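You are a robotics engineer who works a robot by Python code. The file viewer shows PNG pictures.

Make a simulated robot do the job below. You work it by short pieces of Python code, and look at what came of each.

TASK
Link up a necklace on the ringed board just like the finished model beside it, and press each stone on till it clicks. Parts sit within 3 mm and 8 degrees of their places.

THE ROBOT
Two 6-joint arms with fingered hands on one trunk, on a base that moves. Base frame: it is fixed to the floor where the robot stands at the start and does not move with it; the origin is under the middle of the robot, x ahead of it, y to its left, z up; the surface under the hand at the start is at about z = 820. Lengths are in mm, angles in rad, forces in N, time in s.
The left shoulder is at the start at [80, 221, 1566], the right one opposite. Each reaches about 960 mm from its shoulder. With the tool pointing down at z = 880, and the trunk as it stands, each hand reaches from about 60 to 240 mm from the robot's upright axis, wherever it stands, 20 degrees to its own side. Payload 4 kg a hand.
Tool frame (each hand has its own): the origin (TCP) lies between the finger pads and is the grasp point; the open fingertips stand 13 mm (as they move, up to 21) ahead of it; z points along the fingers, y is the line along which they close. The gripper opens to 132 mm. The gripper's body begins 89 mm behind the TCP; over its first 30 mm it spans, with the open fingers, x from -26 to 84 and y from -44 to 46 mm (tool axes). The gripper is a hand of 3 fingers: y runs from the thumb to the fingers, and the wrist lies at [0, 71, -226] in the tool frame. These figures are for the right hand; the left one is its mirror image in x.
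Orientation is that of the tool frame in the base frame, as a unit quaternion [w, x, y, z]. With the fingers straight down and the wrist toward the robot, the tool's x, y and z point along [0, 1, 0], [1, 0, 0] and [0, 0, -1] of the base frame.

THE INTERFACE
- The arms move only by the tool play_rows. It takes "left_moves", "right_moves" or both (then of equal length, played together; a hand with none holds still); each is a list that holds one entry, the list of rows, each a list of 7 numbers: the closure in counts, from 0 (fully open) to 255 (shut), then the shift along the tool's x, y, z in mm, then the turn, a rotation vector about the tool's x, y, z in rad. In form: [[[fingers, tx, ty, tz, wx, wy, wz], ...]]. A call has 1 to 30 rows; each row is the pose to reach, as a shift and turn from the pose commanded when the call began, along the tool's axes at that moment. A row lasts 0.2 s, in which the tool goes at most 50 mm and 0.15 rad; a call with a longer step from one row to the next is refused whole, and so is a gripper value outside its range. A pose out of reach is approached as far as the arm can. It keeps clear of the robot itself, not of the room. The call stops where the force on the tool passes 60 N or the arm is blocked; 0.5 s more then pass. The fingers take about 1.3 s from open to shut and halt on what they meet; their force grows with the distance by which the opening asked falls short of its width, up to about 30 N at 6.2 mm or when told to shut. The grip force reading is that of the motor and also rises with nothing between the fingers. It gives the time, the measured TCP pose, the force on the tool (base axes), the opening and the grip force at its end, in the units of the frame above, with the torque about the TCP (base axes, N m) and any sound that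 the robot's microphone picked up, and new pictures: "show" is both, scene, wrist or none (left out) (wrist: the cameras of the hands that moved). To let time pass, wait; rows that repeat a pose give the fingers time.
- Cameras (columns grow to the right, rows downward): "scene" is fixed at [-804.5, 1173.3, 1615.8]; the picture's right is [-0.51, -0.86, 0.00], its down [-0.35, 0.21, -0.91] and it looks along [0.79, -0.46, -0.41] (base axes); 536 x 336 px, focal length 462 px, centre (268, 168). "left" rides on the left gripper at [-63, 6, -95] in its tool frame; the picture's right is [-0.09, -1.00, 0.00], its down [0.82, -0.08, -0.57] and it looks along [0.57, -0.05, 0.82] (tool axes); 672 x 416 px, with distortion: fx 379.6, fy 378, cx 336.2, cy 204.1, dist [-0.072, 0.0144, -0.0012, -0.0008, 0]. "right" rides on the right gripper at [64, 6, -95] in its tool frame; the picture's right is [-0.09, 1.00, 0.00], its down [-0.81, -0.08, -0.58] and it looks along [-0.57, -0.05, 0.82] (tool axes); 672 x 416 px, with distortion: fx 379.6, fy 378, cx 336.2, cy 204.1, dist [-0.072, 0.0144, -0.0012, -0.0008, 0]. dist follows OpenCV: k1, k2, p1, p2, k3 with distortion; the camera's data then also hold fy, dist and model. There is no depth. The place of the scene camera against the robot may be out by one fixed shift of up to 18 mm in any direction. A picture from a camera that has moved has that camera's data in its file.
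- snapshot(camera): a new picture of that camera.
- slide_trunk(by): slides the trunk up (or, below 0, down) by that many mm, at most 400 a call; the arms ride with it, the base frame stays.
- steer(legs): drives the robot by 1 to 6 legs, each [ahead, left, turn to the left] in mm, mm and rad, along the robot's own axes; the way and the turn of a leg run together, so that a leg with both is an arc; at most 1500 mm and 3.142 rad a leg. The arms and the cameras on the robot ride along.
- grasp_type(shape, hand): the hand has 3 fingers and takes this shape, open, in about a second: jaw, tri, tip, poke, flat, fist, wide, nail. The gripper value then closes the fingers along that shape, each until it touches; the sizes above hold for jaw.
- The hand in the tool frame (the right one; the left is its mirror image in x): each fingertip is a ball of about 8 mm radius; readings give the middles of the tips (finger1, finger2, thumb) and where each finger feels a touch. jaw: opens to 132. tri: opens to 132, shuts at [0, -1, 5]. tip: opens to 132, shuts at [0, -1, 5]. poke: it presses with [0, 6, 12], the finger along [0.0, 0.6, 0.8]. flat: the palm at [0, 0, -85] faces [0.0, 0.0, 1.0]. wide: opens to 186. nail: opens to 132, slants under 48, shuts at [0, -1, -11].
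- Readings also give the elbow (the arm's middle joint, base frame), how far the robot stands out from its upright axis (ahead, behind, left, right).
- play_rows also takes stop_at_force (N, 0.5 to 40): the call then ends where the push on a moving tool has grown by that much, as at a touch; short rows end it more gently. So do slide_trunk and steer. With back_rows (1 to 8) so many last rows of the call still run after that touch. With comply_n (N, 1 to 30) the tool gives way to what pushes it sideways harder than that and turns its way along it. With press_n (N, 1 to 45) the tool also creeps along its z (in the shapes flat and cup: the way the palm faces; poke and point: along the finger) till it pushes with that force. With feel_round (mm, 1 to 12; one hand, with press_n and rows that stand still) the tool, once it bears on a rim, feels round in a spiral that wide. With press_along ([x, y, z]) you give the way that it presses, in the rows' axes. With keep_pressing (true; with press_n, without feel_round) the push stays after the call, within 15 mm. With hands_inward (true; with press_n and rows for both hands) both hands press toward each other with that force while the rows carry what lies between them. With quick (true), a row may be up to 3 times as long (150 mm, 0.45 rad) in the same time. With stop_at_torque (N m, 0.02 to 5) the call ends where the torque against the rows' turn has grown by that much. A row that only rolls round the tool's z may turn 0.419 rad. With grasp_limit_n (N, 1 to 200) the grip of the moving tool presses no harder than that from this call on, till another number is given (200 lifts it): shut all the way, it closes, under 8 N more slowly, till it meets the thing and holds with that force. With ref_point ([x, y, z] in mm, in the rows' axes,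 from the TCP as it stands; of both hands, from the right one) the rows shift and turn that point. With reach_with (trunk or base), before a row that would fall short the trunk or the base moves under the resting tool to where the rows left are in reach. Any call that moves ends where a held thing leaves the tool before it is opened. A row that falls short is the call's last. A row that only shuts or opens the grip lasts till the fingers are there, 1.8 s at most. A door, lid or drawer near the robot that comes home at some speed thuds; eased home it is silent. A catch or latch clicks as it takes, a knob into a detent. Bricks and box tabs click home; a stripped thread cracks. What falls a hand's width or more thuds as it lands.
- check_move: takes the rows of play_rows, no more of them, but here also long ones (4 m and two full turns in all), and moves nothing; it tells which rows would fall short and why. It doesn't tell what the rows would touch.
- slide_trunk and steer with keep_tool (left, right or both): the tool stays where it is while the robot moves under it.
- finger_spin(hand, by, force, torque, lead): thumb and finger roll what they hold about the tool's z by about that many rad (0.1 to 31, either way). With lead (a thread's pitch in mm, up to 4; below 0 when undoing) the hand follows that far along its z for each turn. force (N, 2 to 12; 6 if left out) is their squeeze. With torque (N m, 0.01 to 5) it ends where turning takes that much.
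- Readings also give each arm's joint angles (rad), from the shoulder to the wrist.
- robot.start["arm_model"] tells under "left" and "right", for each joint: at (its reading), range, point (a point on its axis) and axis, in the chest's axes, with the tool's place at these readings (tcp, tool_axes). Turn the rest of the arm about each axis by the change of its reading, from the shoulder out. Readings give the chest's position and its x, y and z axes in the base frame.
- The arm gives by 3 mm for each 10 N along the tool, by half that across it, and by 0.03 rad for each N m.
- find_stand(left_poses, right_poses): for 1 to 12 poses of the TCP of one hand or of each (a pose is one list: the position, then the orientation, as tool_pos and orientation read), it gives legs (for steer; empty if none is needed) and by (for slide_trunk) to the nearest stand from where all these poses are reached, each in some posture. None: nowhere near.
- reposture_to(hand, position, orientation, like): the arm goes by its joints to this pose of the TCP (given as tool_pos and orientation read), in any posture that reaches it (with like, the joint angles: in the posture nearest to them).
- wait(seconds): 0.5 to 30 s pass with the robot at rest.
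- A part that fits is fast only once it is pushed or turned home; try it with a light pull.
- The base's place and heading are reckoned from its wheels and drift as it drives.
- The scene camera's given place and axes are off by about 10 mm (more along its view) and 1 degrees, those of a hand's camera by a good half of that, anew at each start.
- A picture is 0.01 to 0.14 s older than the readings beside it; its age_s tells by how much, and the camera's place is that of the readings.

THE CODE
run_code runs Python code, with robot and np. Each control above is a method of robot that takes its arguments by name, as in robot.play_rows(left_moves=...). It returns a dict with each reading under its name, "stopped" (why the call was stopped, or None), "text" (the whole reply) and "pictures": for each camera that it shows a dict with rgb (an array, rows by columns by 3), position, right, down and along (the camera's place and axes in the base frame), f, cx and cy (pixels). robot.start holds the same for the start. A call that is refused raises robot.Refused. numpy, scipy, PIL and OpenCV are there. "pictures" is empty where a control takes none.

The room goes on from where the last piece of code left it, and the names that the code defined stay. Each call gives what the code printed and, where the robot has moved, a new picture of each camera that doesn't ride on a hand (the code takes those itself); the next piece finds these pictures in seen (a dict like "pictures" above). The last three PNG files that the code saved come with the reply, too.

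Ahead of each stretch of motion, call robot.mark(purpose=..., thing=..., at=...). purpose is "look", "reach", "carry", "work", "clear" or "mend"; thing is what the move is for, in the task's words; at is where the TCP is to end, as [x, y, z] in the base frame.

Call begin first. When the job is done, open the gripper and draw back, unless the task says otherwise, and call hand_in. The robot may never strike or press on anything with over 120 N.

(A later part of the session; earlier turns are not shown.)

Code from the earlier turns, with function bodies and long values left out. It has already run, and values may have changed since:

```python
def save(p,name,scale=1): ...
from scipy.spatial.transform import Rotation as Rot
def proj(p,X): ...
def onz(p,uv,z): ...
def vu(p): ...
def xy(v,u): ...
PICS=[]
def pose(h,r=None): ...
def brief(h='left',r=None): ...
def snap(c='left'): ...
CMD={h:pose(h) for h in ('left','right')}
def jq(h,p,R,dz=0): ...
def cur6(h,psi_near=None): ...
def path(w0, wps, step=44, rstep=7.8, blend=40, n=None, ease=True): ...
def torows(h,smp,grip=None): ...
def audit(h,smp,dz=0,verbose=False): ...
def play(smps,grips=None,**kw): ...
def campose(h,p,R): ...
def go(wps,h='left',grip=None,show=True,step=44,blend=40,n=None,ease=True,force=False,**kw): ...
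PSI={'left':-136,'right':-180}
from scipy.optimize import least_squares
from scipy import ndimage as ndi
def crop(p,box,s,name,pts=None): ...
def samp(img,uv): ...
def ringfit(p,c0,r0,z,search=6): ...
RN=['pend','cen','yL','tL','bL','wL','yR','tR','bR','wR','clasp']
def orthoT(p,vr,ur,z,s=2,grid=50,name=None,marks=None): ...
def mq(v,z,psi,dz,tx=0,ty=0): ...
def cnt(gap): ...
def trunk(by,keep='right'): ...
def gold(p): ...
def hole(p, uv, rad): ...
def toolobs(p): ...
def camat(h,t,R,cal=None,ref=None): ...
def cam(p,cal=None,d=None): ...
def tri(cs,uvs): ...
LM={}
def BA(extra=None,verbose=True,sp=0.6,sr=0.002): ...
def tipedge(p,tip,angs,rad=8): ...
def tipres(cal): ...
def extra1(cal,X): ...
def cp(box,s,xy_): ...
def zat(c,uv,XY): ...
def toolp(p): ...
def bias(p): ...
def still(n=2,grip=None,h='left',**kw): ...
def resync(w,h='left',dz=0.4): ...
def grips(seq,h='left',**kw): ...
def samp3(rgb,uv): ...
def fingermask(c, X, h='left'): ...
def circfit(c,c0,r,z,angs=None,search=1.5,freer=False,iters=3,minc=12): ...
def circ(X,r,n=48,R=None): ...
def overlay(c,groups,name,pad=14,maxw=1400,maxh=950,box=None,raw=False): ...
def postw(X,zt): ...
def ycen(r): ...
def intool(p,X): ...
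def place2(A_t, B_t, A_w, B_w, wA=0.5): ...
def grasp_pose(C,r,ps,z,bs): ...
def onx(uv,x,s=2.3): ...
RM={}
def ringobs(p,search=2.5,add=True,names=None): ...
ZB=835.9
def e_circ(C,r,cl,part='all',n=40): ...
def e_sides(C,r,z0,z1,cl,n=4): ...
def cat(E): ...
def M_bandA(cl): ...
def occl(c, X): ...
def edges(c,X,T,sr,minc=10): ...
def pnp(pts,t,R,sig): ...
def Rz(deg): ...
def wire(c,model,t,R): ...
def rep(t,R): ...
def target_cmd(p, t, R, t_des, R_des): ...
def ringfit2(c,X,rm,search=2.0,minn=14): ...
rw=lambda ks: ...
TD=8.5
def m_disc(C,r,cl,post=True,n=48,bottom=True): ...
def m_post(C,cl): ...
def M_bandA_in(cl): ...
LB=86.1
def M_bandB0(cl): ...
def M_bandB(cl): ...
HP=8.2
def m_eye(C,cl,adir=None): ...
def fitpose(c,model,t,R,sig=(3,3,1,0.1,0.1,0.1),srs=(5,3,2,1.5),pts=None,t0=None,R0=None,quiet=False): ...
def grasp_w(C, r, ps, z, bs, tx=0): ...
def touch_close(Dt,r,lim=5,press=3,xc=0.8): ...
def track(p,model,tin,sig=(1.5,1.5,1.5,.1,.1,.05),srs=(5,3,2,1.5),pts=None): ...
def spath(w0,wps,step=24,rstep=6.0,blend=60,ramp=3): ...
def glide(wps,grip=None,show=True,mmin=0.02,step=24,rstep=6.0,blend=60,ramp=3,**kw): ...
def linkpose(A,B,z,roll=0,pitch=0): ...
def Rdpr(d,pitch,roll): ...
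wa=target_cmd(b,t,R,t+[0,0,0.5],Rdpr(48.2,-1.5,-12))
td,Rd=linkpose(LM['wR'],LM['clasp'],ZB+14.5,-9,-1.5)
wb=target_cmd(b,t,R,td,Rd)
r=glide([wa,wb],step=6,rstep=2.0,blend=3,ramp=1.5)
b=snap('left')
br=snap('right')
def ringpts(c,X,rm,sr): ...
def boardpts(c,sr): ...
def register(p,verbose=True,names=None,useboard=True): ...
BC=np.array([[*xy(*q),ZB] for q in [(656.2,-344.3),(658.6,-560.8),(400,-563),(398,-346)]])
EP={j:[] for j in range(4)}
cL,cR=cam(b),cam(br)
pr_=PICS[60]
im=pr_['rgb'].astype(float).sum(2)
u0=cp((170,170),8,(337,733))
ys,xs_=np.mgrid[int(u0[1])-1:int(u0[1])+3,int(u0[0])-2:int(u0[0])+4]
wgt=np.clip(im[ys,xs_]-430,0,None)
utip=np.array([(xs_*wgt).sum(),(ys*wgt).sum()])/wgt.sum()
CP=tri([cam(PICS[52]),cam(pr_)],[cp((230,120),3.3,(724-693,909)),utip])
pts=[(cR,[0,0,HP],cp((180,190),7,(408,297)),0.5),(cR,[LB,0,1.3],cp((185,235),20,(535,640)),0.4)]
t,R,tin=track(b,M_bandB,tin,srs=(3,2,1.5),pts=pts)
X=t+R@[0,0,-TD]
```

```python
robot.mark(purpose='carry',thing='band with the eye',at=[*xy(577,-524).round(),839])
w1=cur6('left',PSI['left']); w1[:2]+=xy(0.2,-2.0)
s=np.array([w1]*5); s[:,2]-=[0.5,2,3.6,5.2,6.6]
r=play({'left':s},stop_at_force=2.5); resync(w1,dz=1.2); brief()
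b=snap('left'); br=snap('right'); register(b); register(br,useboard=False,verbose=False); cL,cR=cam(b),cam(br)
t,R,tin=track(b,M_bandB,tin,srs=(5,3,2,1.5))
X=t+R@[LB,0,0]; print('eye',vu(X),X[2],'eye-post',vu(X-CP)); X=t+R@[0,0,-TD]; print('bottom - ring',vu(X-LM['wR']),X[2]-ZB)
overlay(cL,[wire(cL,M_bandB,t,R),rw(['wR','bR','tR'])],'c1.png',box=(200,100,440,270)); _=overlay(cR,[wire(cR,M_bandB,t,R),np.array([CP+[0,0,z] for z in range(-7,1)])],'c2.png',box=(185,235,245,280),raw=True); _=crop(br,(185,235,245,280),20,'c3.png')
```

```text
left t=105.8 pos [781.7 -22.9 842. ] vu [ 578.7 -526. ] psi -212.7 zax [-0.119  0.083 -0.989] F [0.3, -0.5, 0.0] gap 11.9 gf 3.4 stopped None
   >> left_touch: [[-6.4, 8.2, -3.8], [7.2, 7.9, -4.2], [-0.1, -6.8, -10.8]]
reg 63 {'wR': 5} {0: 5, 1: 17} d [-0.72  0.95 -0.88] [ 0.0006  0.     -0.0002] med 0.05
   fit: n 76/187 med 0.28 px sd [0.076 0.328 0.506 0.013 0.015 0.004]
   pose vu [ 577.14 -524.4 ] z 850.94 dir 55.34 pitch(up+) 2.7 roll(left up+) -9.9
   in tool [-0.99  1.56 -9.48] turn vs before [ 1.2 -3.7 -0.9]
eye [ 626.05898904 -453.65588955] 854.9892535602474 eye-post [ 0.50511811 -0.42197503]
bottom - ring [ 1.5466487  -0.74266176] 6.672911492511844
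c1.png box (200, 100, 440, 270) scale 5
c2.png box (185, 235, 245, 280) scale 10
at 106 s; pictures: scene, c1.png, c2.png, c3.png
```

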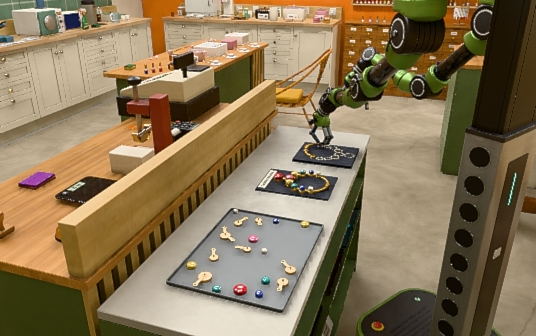

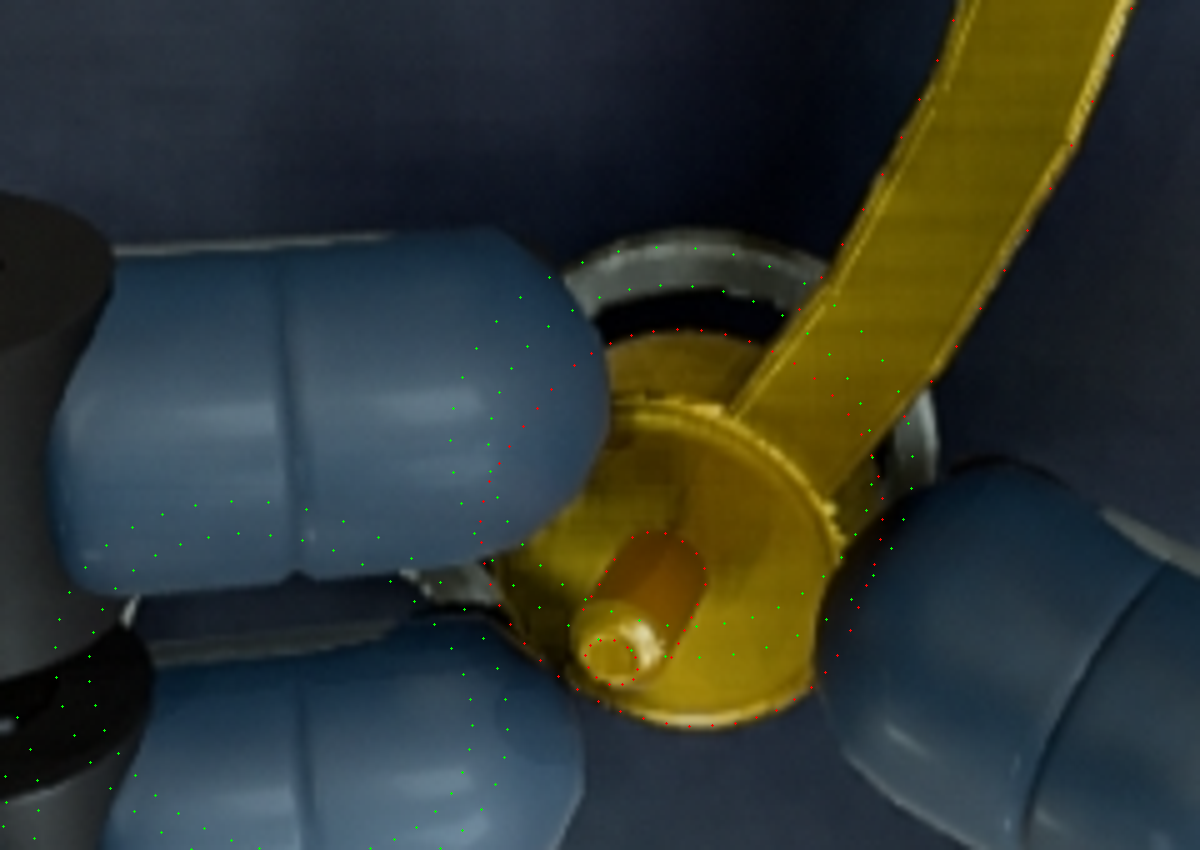

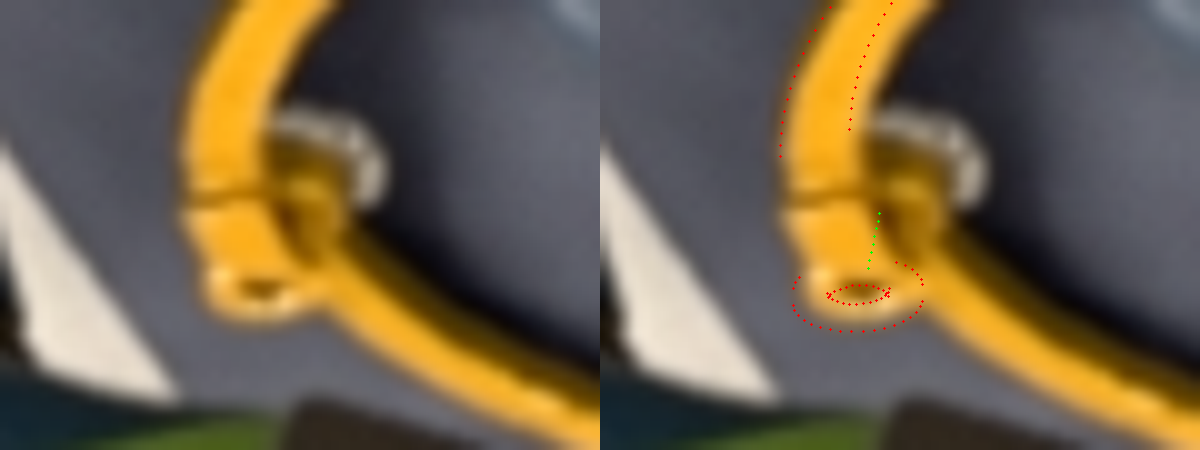

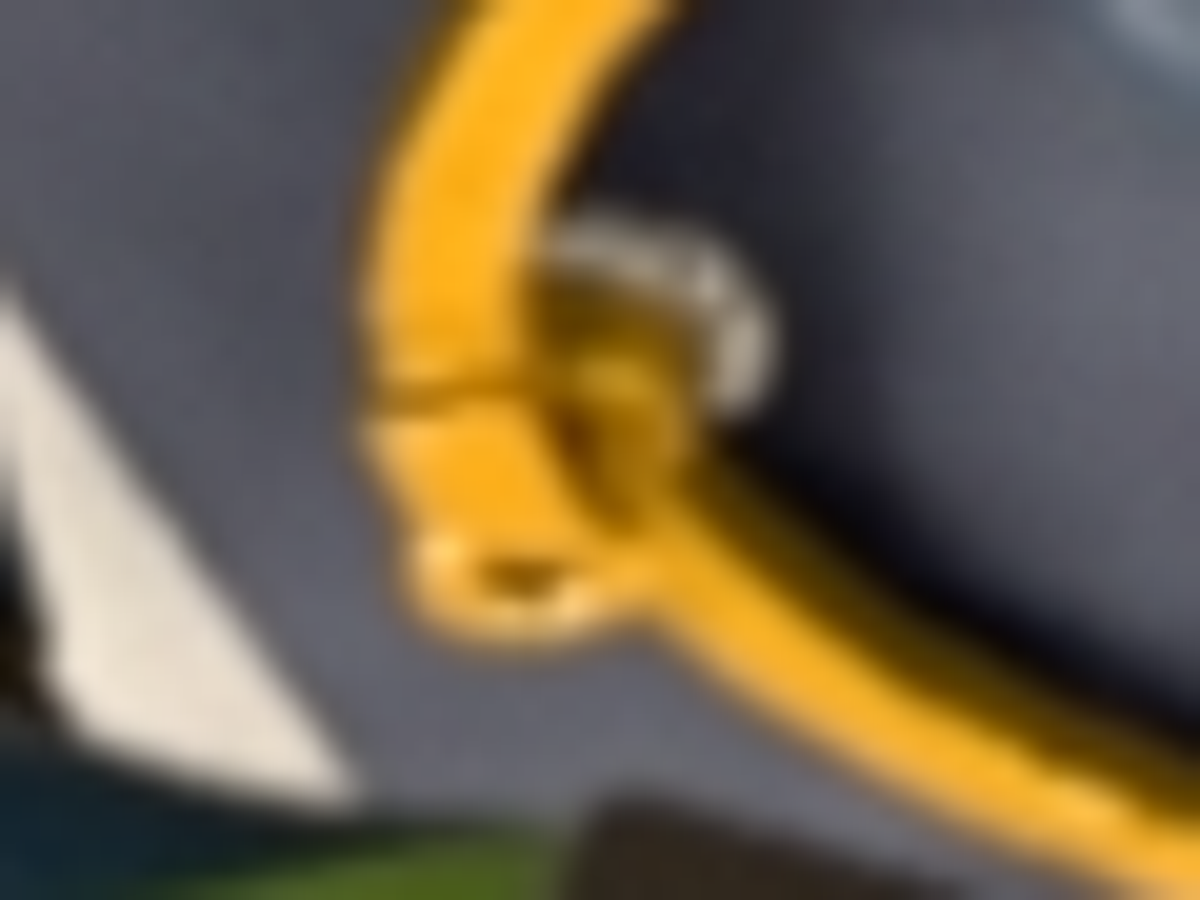

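```python
E0=t+R@[LB,0,0]; E1=E0+np.r_[xy(-0.6,-1.3),0]; t1=t+np.r_[xy(-2.1,0),0]; d=vu(E1-t1); dr=np.degrees(np.arctan2(d[1],d[0]))
wa=target_cmd(b,t,R,t1,Rdpr(dr,2.7,-9.9)); wb=target_cmd(b,t,R,t1-[0,0,0.8],Rdpr(dr,-0.3,-9.0)); print(dr,wa[2:],wb[2:])
s=np.array([wa,wa+(wb-wa)*0.35,wa+(wb-wa)*0.7,wb]); r=play({'left':s}); PSI['left']=wb[3]; brief()
b=snap('left'); br=snap('right'); register(b); register(br,useboard=False,verbose=False); cL,cR=cam(b),cam(br)
t,R,tin=track(b,M_bandB,tin,srs=(5,3,2,1.5))
X=t+R@[LB,0,0]; print('eye',vu(X),X[2],'eye-post',vu(X-CP)); X=t+R@[0,0,-TD]; print('bottom - ring',vu(X-LM['wR']),X[2]-ZB)
overlay(cL,[wire(cL,M_bandB,t,R),rw(['wR','bR','tR'])],'c1.png',box=(200,100,440,270)); _=crop(br,(185,235,245,280),20,'c3.png',utip)
```

```text
54.02001430903273 [ 843.08303395 -214.45257336   -6.38246164   -5.4554458 ] [ 842.29109812 -214.64633218   -7.36188434   -2.47040265]
left t=107.1 pos [778.4 -23.3 842.5] vu [ 576.  -524.1] psi -214.5 zax [-0.129  0.03  -0.991] F [-0.3, -0.4, -0.6] gap 11.9 gf 3.4 stopped None
   >> left_touch: [[-7.6, 8.5, -3.6], [7.3, 7.6, -4.2], [0.5, -6.3, -11.3]]
reg 65 {'cen': 7, 'wR': 10} {1: 18} d [-2.14  0.33 -0.52] [0.     0.0008 0.0002] med 0.06
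   fit: n 81/187 med 0.29 px sd [0.075 0.357 0.49  0.013 0.014 0.004]
   pose vu [ 574.36 -522.57] z 851.39 dir 53.90 pitch(up+) -1.0 roll(left up+) -9.1
   in tool [-1.08  1.55 -9.53] turn vs before [0.2 0.5 0.1]
eye [ 625.08455192 -453.0185456 ] 849.9360906279327 eye-post [-0.46931901  0.21536892]
bottom - ring [-1.65809036  0.6767599 ] 7.094993120795493
c1.png box (200, 100, 440, 270) scale 5
at 107 s; pictures: scene, c1.png, c3.png
```

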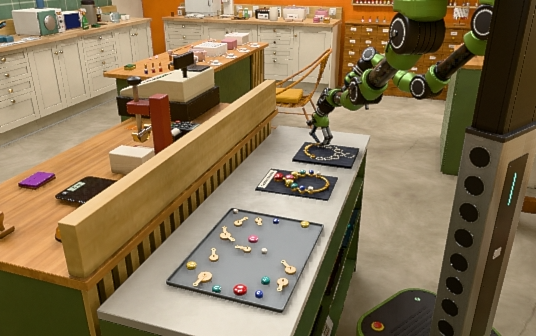

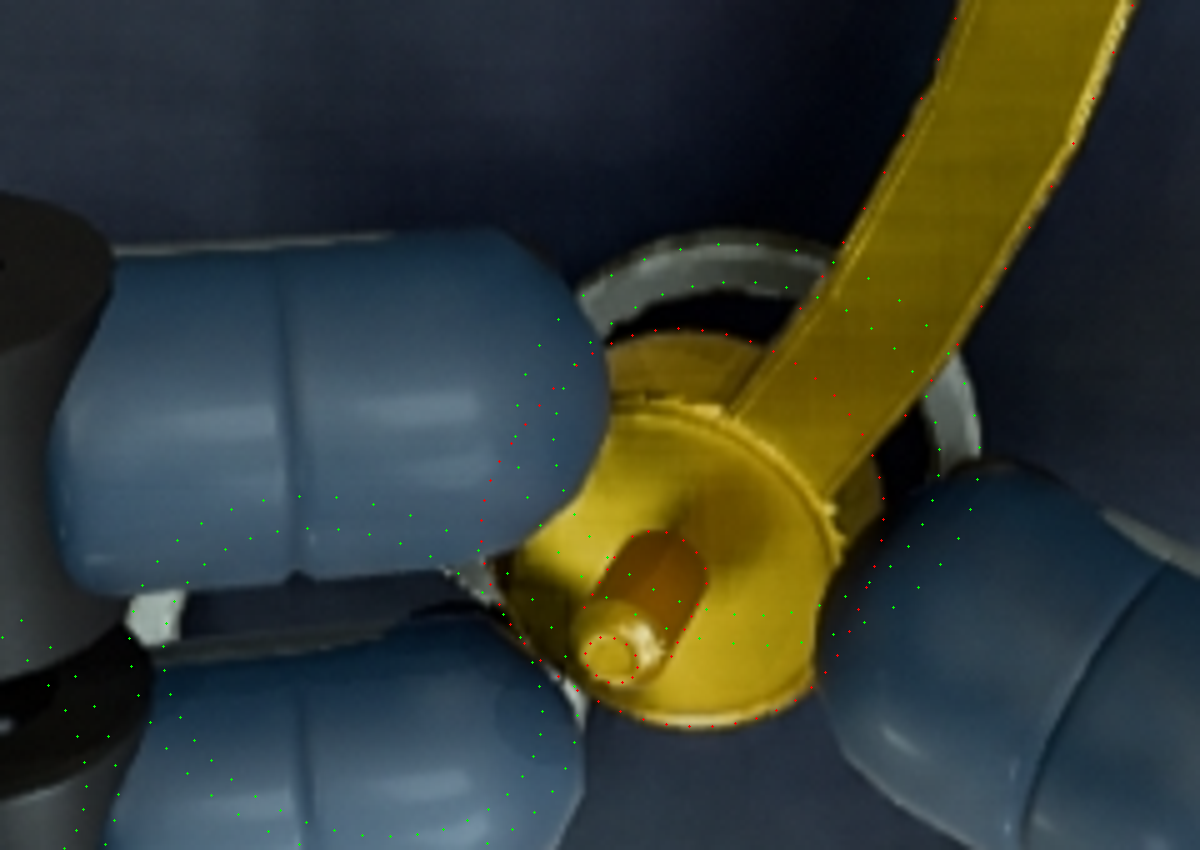

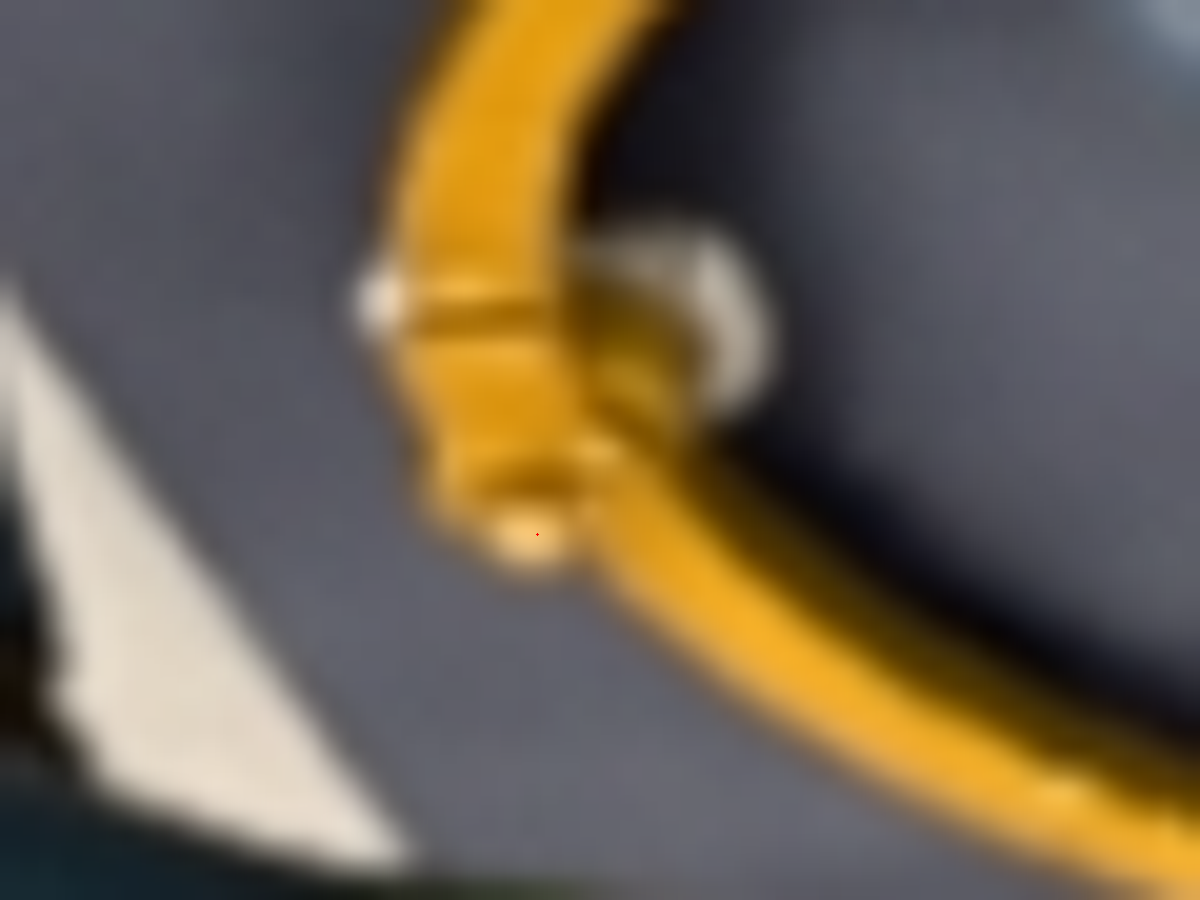

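```python
import inspect
import dis
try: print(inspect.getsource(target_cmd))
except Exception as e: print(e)
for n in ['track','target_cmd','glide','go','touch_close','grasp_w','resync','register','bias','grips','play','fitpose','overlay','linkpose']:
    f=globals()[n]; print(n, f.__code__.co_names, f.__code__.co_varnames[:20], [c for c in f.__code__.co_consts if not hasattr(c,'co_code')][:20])
print(type(b), b.keys() if isinstance(b,dict) else None)
print(t,R,tin)
b2=snap('left'); rr=snap('right')
save(b2,'b2.png') if True else None
crop(rr,(170,170,340,320),6,'rr.png')
```

```text
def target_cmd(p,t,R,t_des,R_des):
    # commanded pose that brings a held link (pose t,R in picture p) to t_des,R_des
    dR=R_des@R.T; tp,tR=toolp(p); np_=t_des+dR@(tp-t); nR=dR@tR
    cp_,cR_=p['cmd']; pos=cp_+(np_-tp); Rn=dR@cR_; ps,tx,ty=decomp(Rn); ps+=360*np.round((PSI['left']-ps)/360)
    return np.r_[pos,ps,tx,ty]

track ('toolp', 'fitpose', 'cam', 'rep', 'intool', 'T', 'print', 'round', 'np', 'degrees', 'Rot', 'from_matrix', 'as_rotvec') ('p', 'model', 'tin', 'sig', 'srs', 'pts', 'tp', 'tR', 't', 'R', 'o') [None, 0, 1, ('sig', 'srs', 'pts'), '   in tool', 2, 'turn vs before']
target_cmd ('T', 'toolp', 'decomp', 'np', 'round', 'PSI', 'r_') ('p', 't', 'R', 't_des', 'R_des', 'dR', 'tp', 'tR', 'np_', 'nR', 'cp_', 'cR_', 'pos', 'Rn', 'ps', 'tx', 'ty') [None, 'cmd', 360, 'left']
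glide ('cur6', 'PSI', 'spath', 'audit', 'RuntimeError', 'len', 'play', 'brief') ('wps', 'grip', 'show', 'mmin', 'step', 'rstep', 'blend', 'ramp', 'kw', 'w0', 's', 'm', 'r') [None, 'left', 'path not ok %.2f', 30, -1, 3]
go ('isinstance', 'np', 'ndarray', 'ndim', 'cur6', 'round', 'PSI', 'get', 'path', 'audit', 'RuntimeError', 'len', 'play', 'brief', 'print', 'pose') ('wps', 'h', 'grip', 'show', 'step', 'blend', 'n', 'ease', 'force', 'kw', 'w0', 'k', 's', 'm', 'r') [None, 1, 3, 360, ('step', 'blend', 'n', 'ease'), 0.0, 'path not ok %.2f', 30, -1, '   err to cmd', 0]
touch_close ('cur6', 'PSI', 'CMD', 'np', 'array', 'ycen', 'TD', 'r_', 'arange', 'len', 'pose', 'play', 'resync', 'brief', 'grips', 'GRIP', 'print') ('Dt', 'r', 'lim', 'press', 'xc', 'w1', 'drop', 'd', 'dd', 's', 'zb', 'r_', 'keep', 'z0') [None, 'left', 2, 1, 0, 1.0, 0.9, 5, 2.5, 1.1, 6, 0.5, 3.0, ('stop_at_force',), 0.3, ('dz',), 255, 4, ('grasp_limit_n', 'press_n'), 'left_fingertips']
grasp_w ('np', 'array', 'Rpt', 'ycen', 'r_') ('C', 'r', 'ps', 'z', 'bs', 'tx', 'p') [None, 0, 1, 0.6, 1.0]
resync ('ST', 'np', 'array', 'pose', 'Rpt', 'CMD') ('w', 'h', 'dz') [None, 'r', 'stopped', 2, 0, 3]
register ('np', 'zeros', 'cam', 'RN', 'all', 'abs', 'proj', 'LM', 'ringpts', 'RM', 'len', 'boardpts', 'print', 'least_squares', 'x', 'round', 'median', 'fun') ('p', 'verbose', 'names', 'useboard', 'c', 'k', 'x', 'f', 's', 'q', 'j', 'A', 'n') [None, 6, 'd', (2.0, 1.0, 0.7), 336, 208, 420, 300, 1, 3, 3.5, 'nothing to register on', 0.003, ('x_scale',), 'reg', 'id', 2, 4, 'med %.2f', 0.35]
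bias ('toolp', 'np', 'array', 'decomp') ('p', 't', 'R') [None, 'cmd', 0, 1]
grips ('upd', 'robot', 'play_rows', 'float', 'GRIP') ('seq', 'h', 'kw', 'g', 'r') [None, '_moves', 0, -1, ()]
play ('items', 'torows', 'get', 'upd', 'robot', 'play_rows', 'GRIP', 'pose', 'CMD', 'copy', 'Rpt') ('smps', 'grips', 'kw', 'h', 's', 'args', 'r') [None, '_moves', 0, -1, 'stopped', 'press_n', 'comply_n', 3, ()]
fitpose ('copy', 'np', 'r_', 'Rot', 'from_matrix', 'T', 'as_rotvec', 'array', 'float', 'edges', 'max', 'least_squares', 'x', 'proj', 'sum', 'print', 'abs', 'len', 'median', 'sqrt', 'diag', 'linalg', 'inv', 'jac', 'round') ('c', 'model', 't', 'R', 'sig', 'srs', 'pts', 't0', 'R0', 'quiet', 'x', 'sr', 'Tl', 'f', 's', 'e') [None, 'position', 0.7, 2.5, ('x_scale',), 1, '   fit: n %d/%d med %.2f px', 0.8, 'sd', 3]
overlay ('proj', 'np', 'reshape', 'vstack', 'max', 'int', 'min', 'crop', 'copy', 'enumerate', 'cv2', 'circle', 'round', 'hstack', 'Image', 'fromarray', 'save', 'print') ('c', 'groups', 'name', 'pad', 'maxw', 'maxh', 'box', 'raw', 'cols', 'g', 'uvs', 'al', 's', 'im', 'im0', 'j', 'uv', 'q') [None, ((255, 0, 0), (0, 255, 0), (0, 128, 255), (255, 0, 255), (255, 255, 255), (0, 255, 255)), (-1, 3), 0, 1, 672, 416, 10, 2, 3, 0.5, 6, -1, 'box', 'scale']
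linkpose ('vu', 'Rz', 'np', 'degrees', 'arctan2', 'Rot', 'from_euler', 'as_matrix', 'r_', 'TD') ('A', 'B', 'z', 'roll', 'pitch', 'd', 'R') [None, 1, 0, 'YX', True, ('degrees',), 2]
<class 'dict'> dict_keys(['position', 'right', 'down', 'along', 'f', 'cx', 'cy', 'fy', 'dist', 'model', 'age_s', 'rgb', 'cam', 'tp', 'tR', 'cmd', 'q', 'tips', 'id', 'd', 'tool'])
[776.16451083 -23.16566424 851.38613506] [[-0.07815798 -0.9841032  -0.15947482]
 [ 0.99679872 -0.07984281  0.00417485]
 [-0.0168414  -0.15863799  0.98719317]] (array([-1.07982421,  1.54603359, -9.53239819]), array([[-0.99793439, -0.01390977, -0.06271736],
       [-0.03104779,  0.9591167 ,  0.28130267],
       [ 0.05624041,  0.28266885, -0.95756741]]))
at 107 s; pictures: b2.png, rr.png
```

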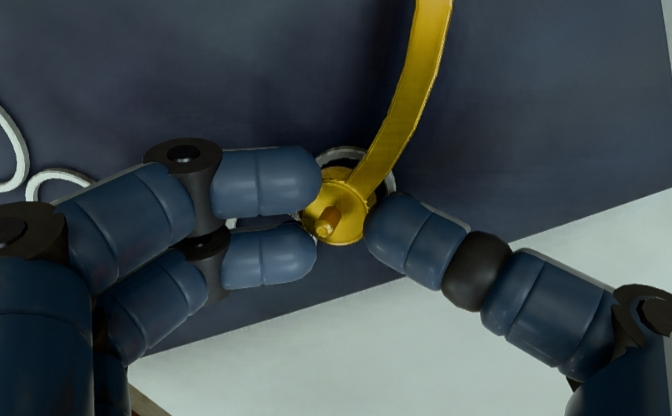

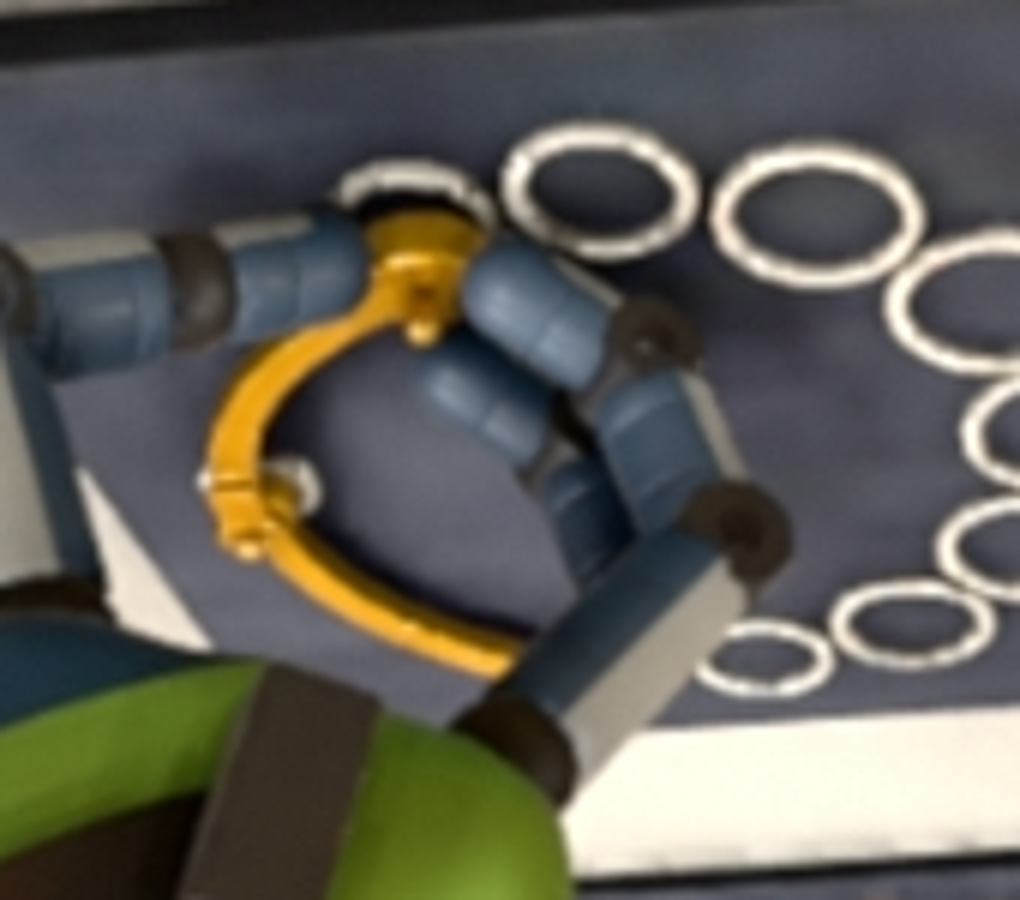

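```python
register(b2); register(rr,useboard=False)
t2,R2,tin2=track(b2,M_bandB,tin,srs=(2,1.5,1.2))
bot=t2+R2@[0,0,-TD]; print(vu(bot-LM['wR']),bot[2]-ZB)
overlay(cam(b2),[wire(cam(b2),M_bandB,t2,R2),rw(['wR'])],'o1.png',box=(280,120,420,260),raw=True)
overlay(cam(rr),[wire(cam(rr),M_bandB,t2,R2),rw(['wR','bR'])],'o2.png',box=(195,185,270,270),raw=True)
```

```text
reg 67 {'cen': 7, 'wR': 8} {1: 18} d [-2.14  0.33 -0.53] [0.     0.0008 0.0002] med 0.05
reg 68 {'pend': 73, 'cen': 65, 'yL': 64, 'tL': 54, 'bL': 30, 'yR': 82, 'tR': 90, 'bR': 87, 'wR': 36, 'clasp': 17} {} d [ 0.46 -0.13  1.26] [-0.0012 -0.001   0.0007] med 0.12
   fit: n 82/187 med 0.29 px sd [0.074 0.357 0.489 0.013 0.014 0.004]
   pose vu [ 574.37 -522.56] z 851.42 dir 53.90 pitch(up+) -1.0 roll(left up+) -9.1
   in tool [-1.11  1.55 -9.57] turn vs before [-0. -0. -0.]
[-1.64481403  0.69387731] 7.126066843013064
o1.png box (280, 120, 420, 260) scale 5
o2.png box (195, 185, 270, 270) scale 9
at 107 s; pictures: o1.png, o2.png
```

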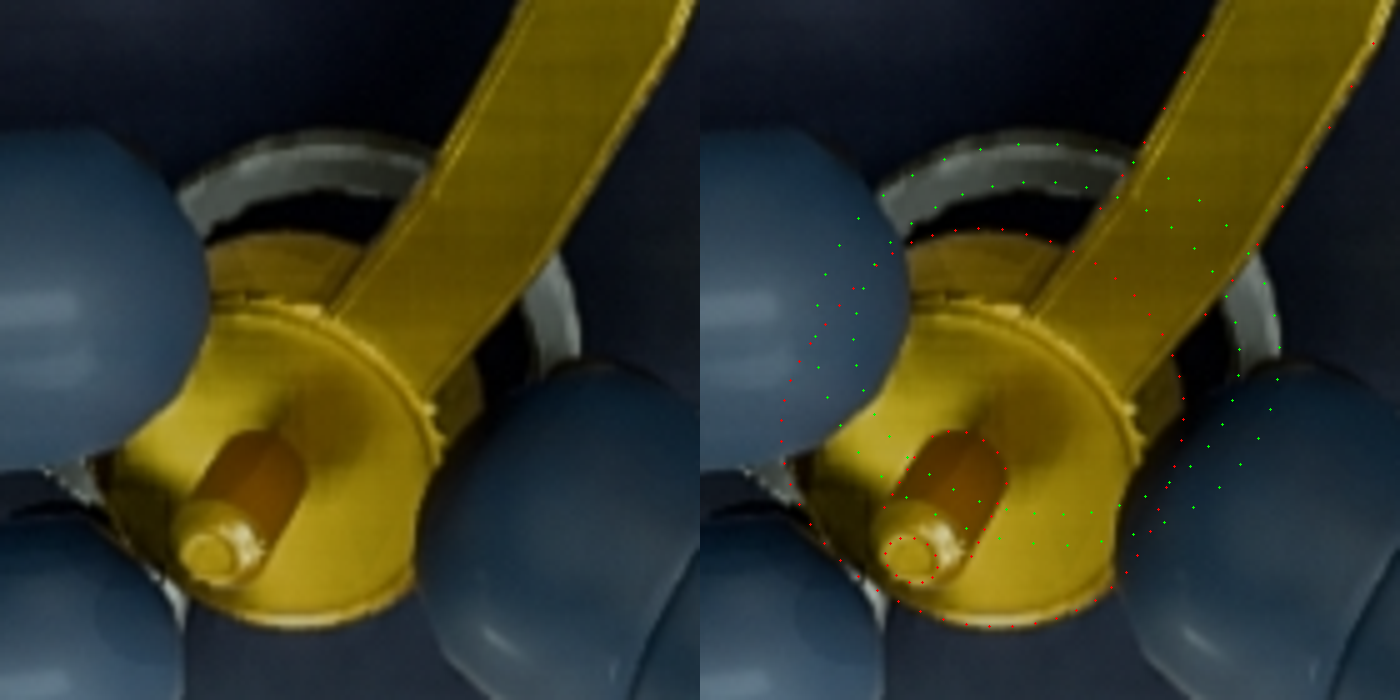

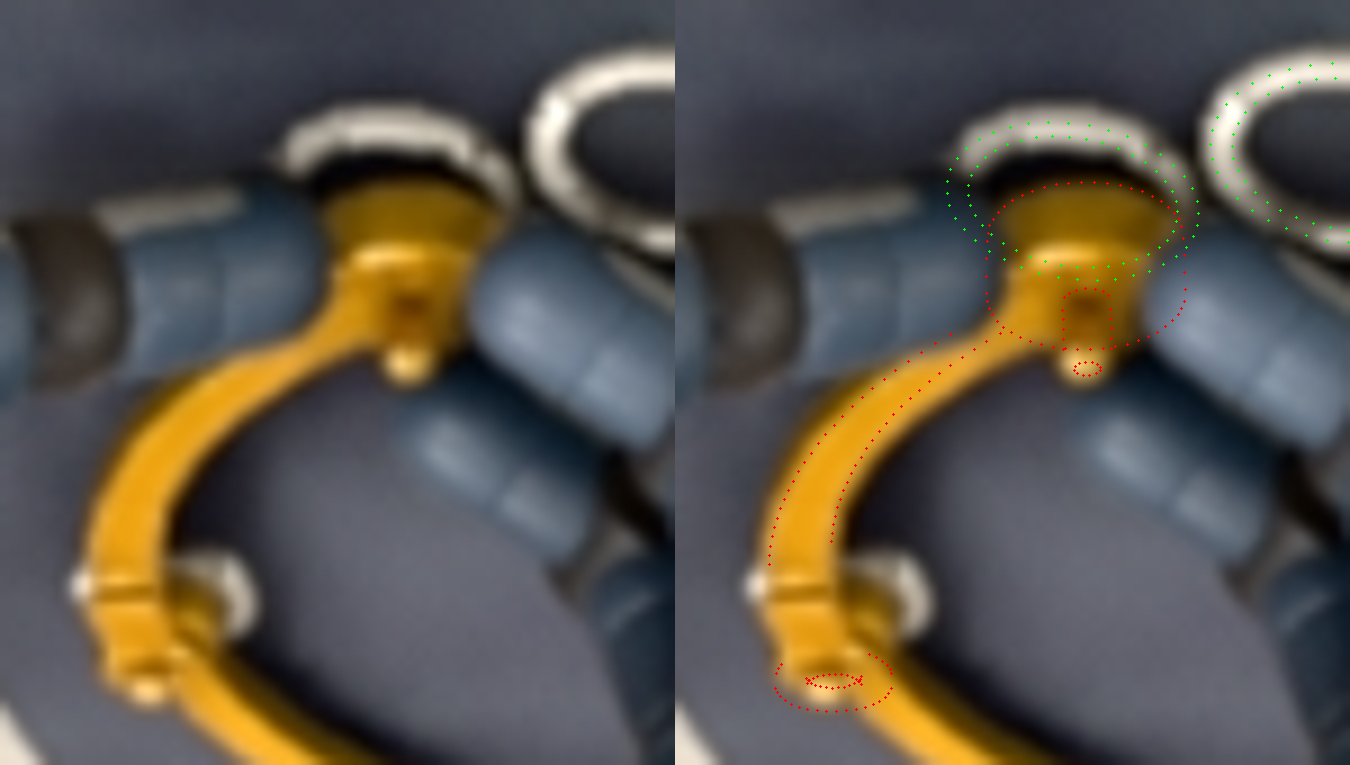

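```python
Rd=Rdpr(53.9+0.95,-1.0,-9.1)
botd=np.r_[LM['wR'][:2]+xy(-0.2,0.15),bot[2]]
td=botd+Rd@[0,0,TD]
print('eye now',vu(t2+R2@[LB,0,0]).round(2),'eye then',vu(td+Rd@[LB,0,0]).round(2),'post',vu(CP).round(2))
w1=target_cmd(b2,t2,R2,td,Rd); w0=cur6('left',PSI['left']); print(w0,w1)
robot.mark(purpose='carry',thing='second band onto the clasp post and its ring',at=[float(w1[0]),float(w1[1]),float(w1[2]-4)])
s=np.array([w1]*5); s[:,2]-=[0.3,1.4,2.5,3.5,4.3]
r_=play({'left':s},stop_at_force=3.0); PSI['left']=w1[3]; print(r_['stopped'])
zb=pose('left')[0][2]-CMD['left'][0][2]
brief(); print(r_['left_fingertips'])
if r_['stopped']: resync(w1,dz=0.4)
b3=snap('left'); rr=snap('right'); register(b3); register(rr,useboard=False)
t3,R3,tin3=track(b3,M_bandB,tin2,srs=(3,2,1.5,1.2))
bot=t3+R3@[0,0,-TD]; print(vu(bot-LM['wR']),bot[2]-ZB)
overlay(cam(b3),[wire(cam(b3),M_bandB,t3,R3),rw(['wR'])],'o1.png',box=(280,120,420,260),raw=True)
overlay(cam(rr),[wire(cam(rr),M_bandB,t3,R3),rw(['wR','bR'])],'o2.png',box=(195,185,270,270),raw=True)
```

```text
eye now [ 625.09 -453.  ] eye then [ 625.37 -452.73] post [ 625.55 -453.23]
[ 778.0459003   -23.84241073  842.29109812 -214.64633218   -7.36188434
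   -2.47040265] [ 779.50728093  -23.33218419  842.29162936 -213.69960661   -7.37112948
   -2.42965934]
None
left t=108.4 pos [782.1 -23.3 837. ] vu [ 578.8 -526.5] psi -213.4 zax [-0.133  0.027 -0.991] F [0.5, -0.7, 0.3] gap 11.9 gf 3.4 stopped None
   >> left_touch: [[-6.4, 7.9, -4.2], [6.9, 8.3, -4.2], [-0.1, -7.3, -11.7]]
[[-12.1, 12.1, -10.1], [11.9, 13.1, -11.3], [0.3, -14.2, -12.8]]
reg 69 {'wR': 4} {1: 16} d [-0.89  0.08 -0.84] [ 0.0006  0.     -0.0004] med 0.05
reg 70 {'pend': 72, 'cen': 63, 'yL': 64, 'tL': 55, 'bL': 51, 'yR': 83, 'tR': 90, 'bR': 77, 'wR': 28, 'clasp': 18} {} d [ 0.49 -0.26  1.52] [-0.0018 -0.0017  0.0004] med 0.12
   fit: n 75/189 med 0.29 px sd [0.078 0.352 0.499 0.013 0.015 0.004]
   pose vu [ 577.49 -525.42] z 845.81 dir 55.55 pitch(up+) 0.8 roll(left up+) -8.6
   in tool [-0.53  1.45 -9.32] turn vs before [-0.5 -1.7 -0.8]
[ 1.58258374 -1.8808057 ] 1.5079755009021483
o1.png box (280, 120, 420, 260) scale 5
o2.png box (195, 185, 270, 270) scale 9
at 108 s; pictures: scene, o1.png, o2.png
```

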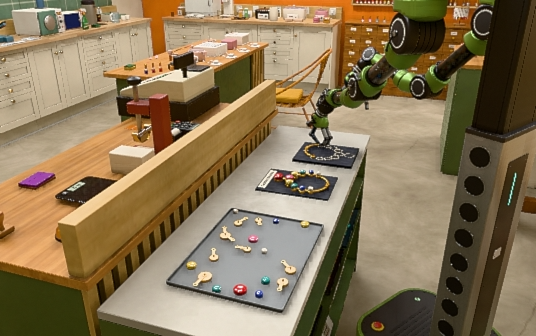

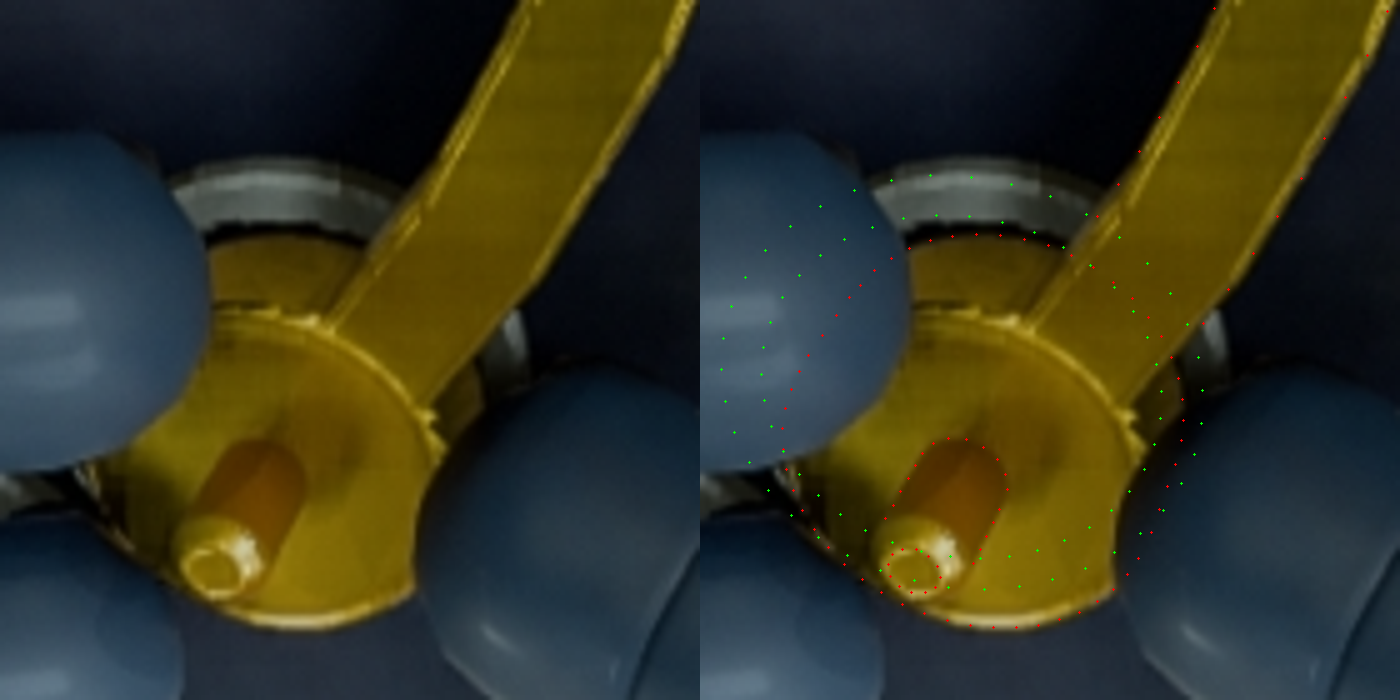

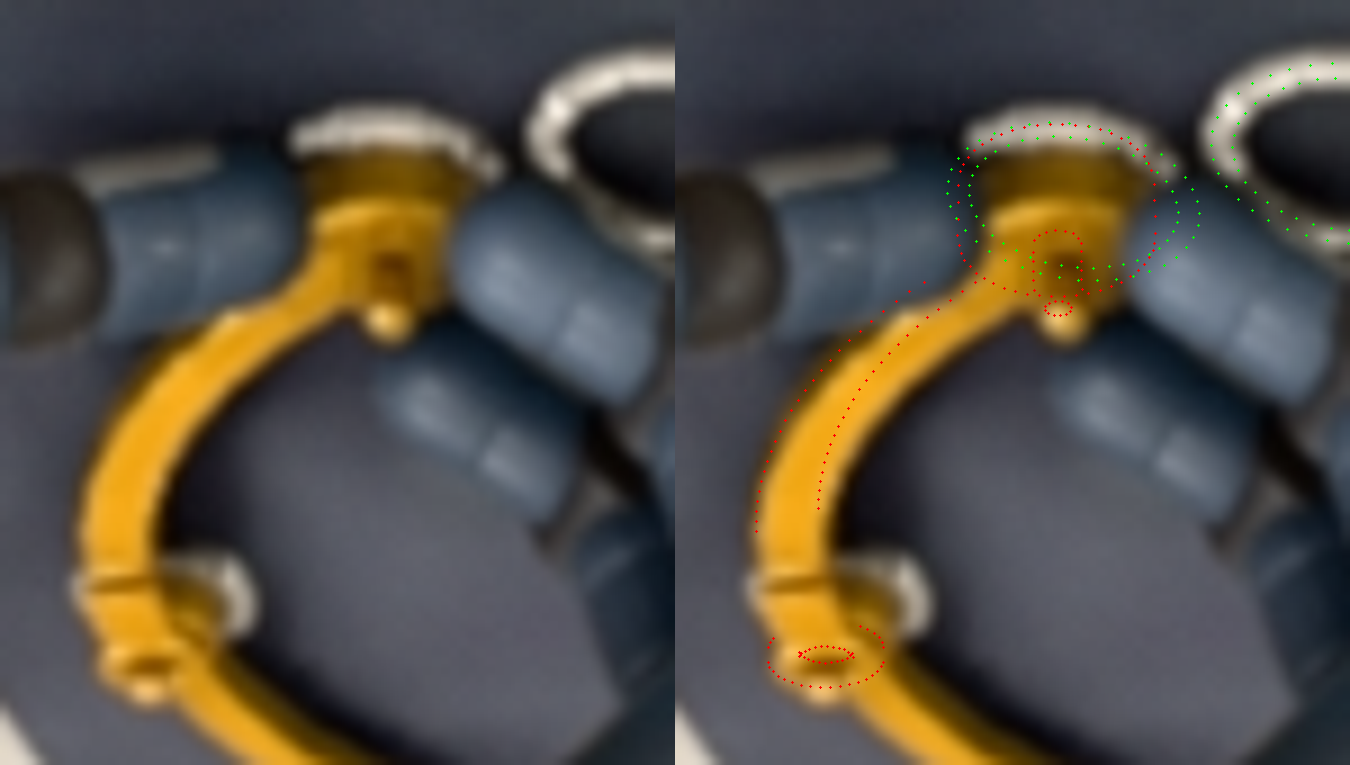

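```python
def m_ring(k,cl,n=72):
    C=LM[k]; return cat([e_circ(C,RM[k]-1.1,cl,'near',n),e_circ(C,RM[k]+1.1,cl,'far',n),e_circ(C,RM[k]+1.1,cl,'near',n//2),e_circ(C,RM[k]-1.1,cl,'far',n//2)])
def hid_cyl(c,X,t,R,C,r,z0,z1):
    # is X hidden behind a cylinder (link frame t,R)?
    o=R.T@(c['position']-t); Xl=(X-t)@R; hid=np.zeros(len(X),bool)
    for z in np.linspace(z0,z1,7):
        s=(z-o[2])/(Xl[:,2]-o[2]); Q=o+(Xl-o)*s[:,None]; hid|=(s<0.999)&(np.linalg.norm(Q[:,:2]-C,axis=1)<r)
    return hid
def joint(p,rr,model,tin,rings,r,sigin=(.6,.6,.6,.03,.03,.02),srs=(4,2.5,1.5,1.2),fixed=None,rsr=1.6,extra_hide=None):
    sig=np.r_[[.8]*3+[.002]*3,sigin]; x=np.zeros(12); t0,R0=p.get('tool') or p.setdefault('tool',toolobs(p)); cr=cam(rr) if rr is not None else None
    def P_(x):
        tp=t0+x[:3]; tR=Rot.from_rotvec(x[3:6]).as_matrix()@R0
        return tp+tR@(tin[0]+x[6:9]), tR@Rot.from_rotvec(x[9:]).as_matrix()@tin[1]
    for sr in srs:
        p['d']=x[:6].copy(); c=cam(p); t,R=P_(x)
        Xl,Tl=model(R.T@(c['position']-t)); q,nv,g=edges(c,t+Xl@R.T,Tl@R.T,min(sr,2)); Xl,q,nv=Xl[g],q[g],nv[g]
        XW,TW=cat([m_ring(k,c['position']) for k in rings]+(fixed(c['position']) if fixed else []))
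        q2,n2,g=edges(c,XW,TW,sr,12); g&=~hid_cyl(c,XW,t,R,[0,0],r+0.5,-TD,0)
        if extra_hide: g&=~extra_hide(c,XW,t,R)
        XW,q2,n2=XW[g],q2[g],n2[g]; bp=boardpts(c,sr*1.8)
        if cr is not None:
            Xr,Tr=model(R.T@(cr['position']-t)); q3,n3,g=edges(cr,t+Xr@R.T,Tr@R.T,min(sr,rsr),25); g&=~occl_r(cr,p,t+Xr@R.T); Xr,q3,n3=Xr[g],q3[g],n3[g]
        rob=lambda e,fs:np.sign(e)*fs*np.sqrt(np.log1p((e/fs)**2))
        def parts(x):
            c=cam(p,None,x[:6]); t,R=P_(x)
            o=[((proj(c,t+Xl@R.T)-q)*nv).sum(1),((proj(c,XW)-q2)*n2).sum(1),np.concatenate([np.zeros(0)]+[((onz(c,qq,ZB)-A)@n)*2 for j,A,n,qq in bp])]
            o.append(((proj(cr,t+Xr@R.T)-q3)*n3).sum(1) if cr is not None else np.zeros(0)); return o
        fs=max(0.7,sr/2.5)
        def f(x):
            a,b_,c_,d_=parts(x); return np.r_[x/sig,rob(a,.7)/1.2,rob(b_,fs)/1.2,rob(c_,fs)/1.5,rob(d_,.5)/1.0]
        s=least_squares(f,x,x_scale=sig); x=s.x
    p['d']=x[:6].copy(); t,R=P_(x); tp,tR=toolp(p)
    print('   joint: inliers',[(int((np.abs(e)<0.8).sum()),len(e)) for e in parts(x)],'d',x[:3].round(2),'din',x[6:9].round(2),np.degrees(x[9:]).round(1),'sd',np.sqrt(np.diag(np.linalg.inv(s.jac.T@s.jac)))[[0,1,2,6,7,8]].round(2)); rep(t,R)
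    return t,R,(intool(p,t),tR.T@R)
def occl_r(cr,p,X):
    t,R=toolp(p); o=cr['position']; D=X-o; L=np.linalg.norm(D,axis=1); D=D/L[:,None]; hid=np.zeros(len(X),bool)
    for j,tip in enumerate(p['tips']):
        sl=np.radians((62 if j<2 else 47) if tip[2]<-4 else 32); dr=np.array([0,np.sign(tip[1])*np.sin(sl),-np.cos(sl)])
        for s,rad in [(s,9.6) for s in (0,4,8,12,16)]+[(s,12.5) for s in (22,28,34,40,48,56)]:
            Q=t+R@(tip+dr*s)-o; al=D@Q; ds=np.sqrt(np.maximum(Q@Q-al**2,0)); hid|=(ds<rad)&(al<L+3)
    return hid
t3,R3,tin4=joint(b3,rr,M_bandB,tin3,['wR'],10)
bot=t3+R3@[0,0,-TD]; print(vu(bot-LM['wR']),bot[2]-ZB)
overlay(cam(b3),[wire(cam(b3),M_bandB,t3,R3),rw(['wR'])],'o1.png',box=(280,120,420,260),raw=True)
overlay(cam(rr),[wire(cam(rr),M_bandB,t3,R3),rw(['wR','bR'])],'o2.png',box=(195,185,270,270),raw=True)
```

```text
joint: inliers [(76, 82), (7, 7), (16, 16), (96, 108)] d [-1.78  0.63  0.27] din [-0.21  0.03 -0.27] [-0.2  0.1  0.1] sd [0.18 0.22 0.31 0.23 0.08 0.29]
   pose vu [ 577.28 -524.27] z 847.21 dir 55.51 pitch(up+) 0.7 roll(left up+) -8.3
[ 1.33622774 -0.720791  ] 2.896770074766664
o1.png box (280, 120, 420, 260) scale 5
o2.png box (195, 185, 270, 270) scale 9
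at 108 s; pictures: o1.png, o2.png
```

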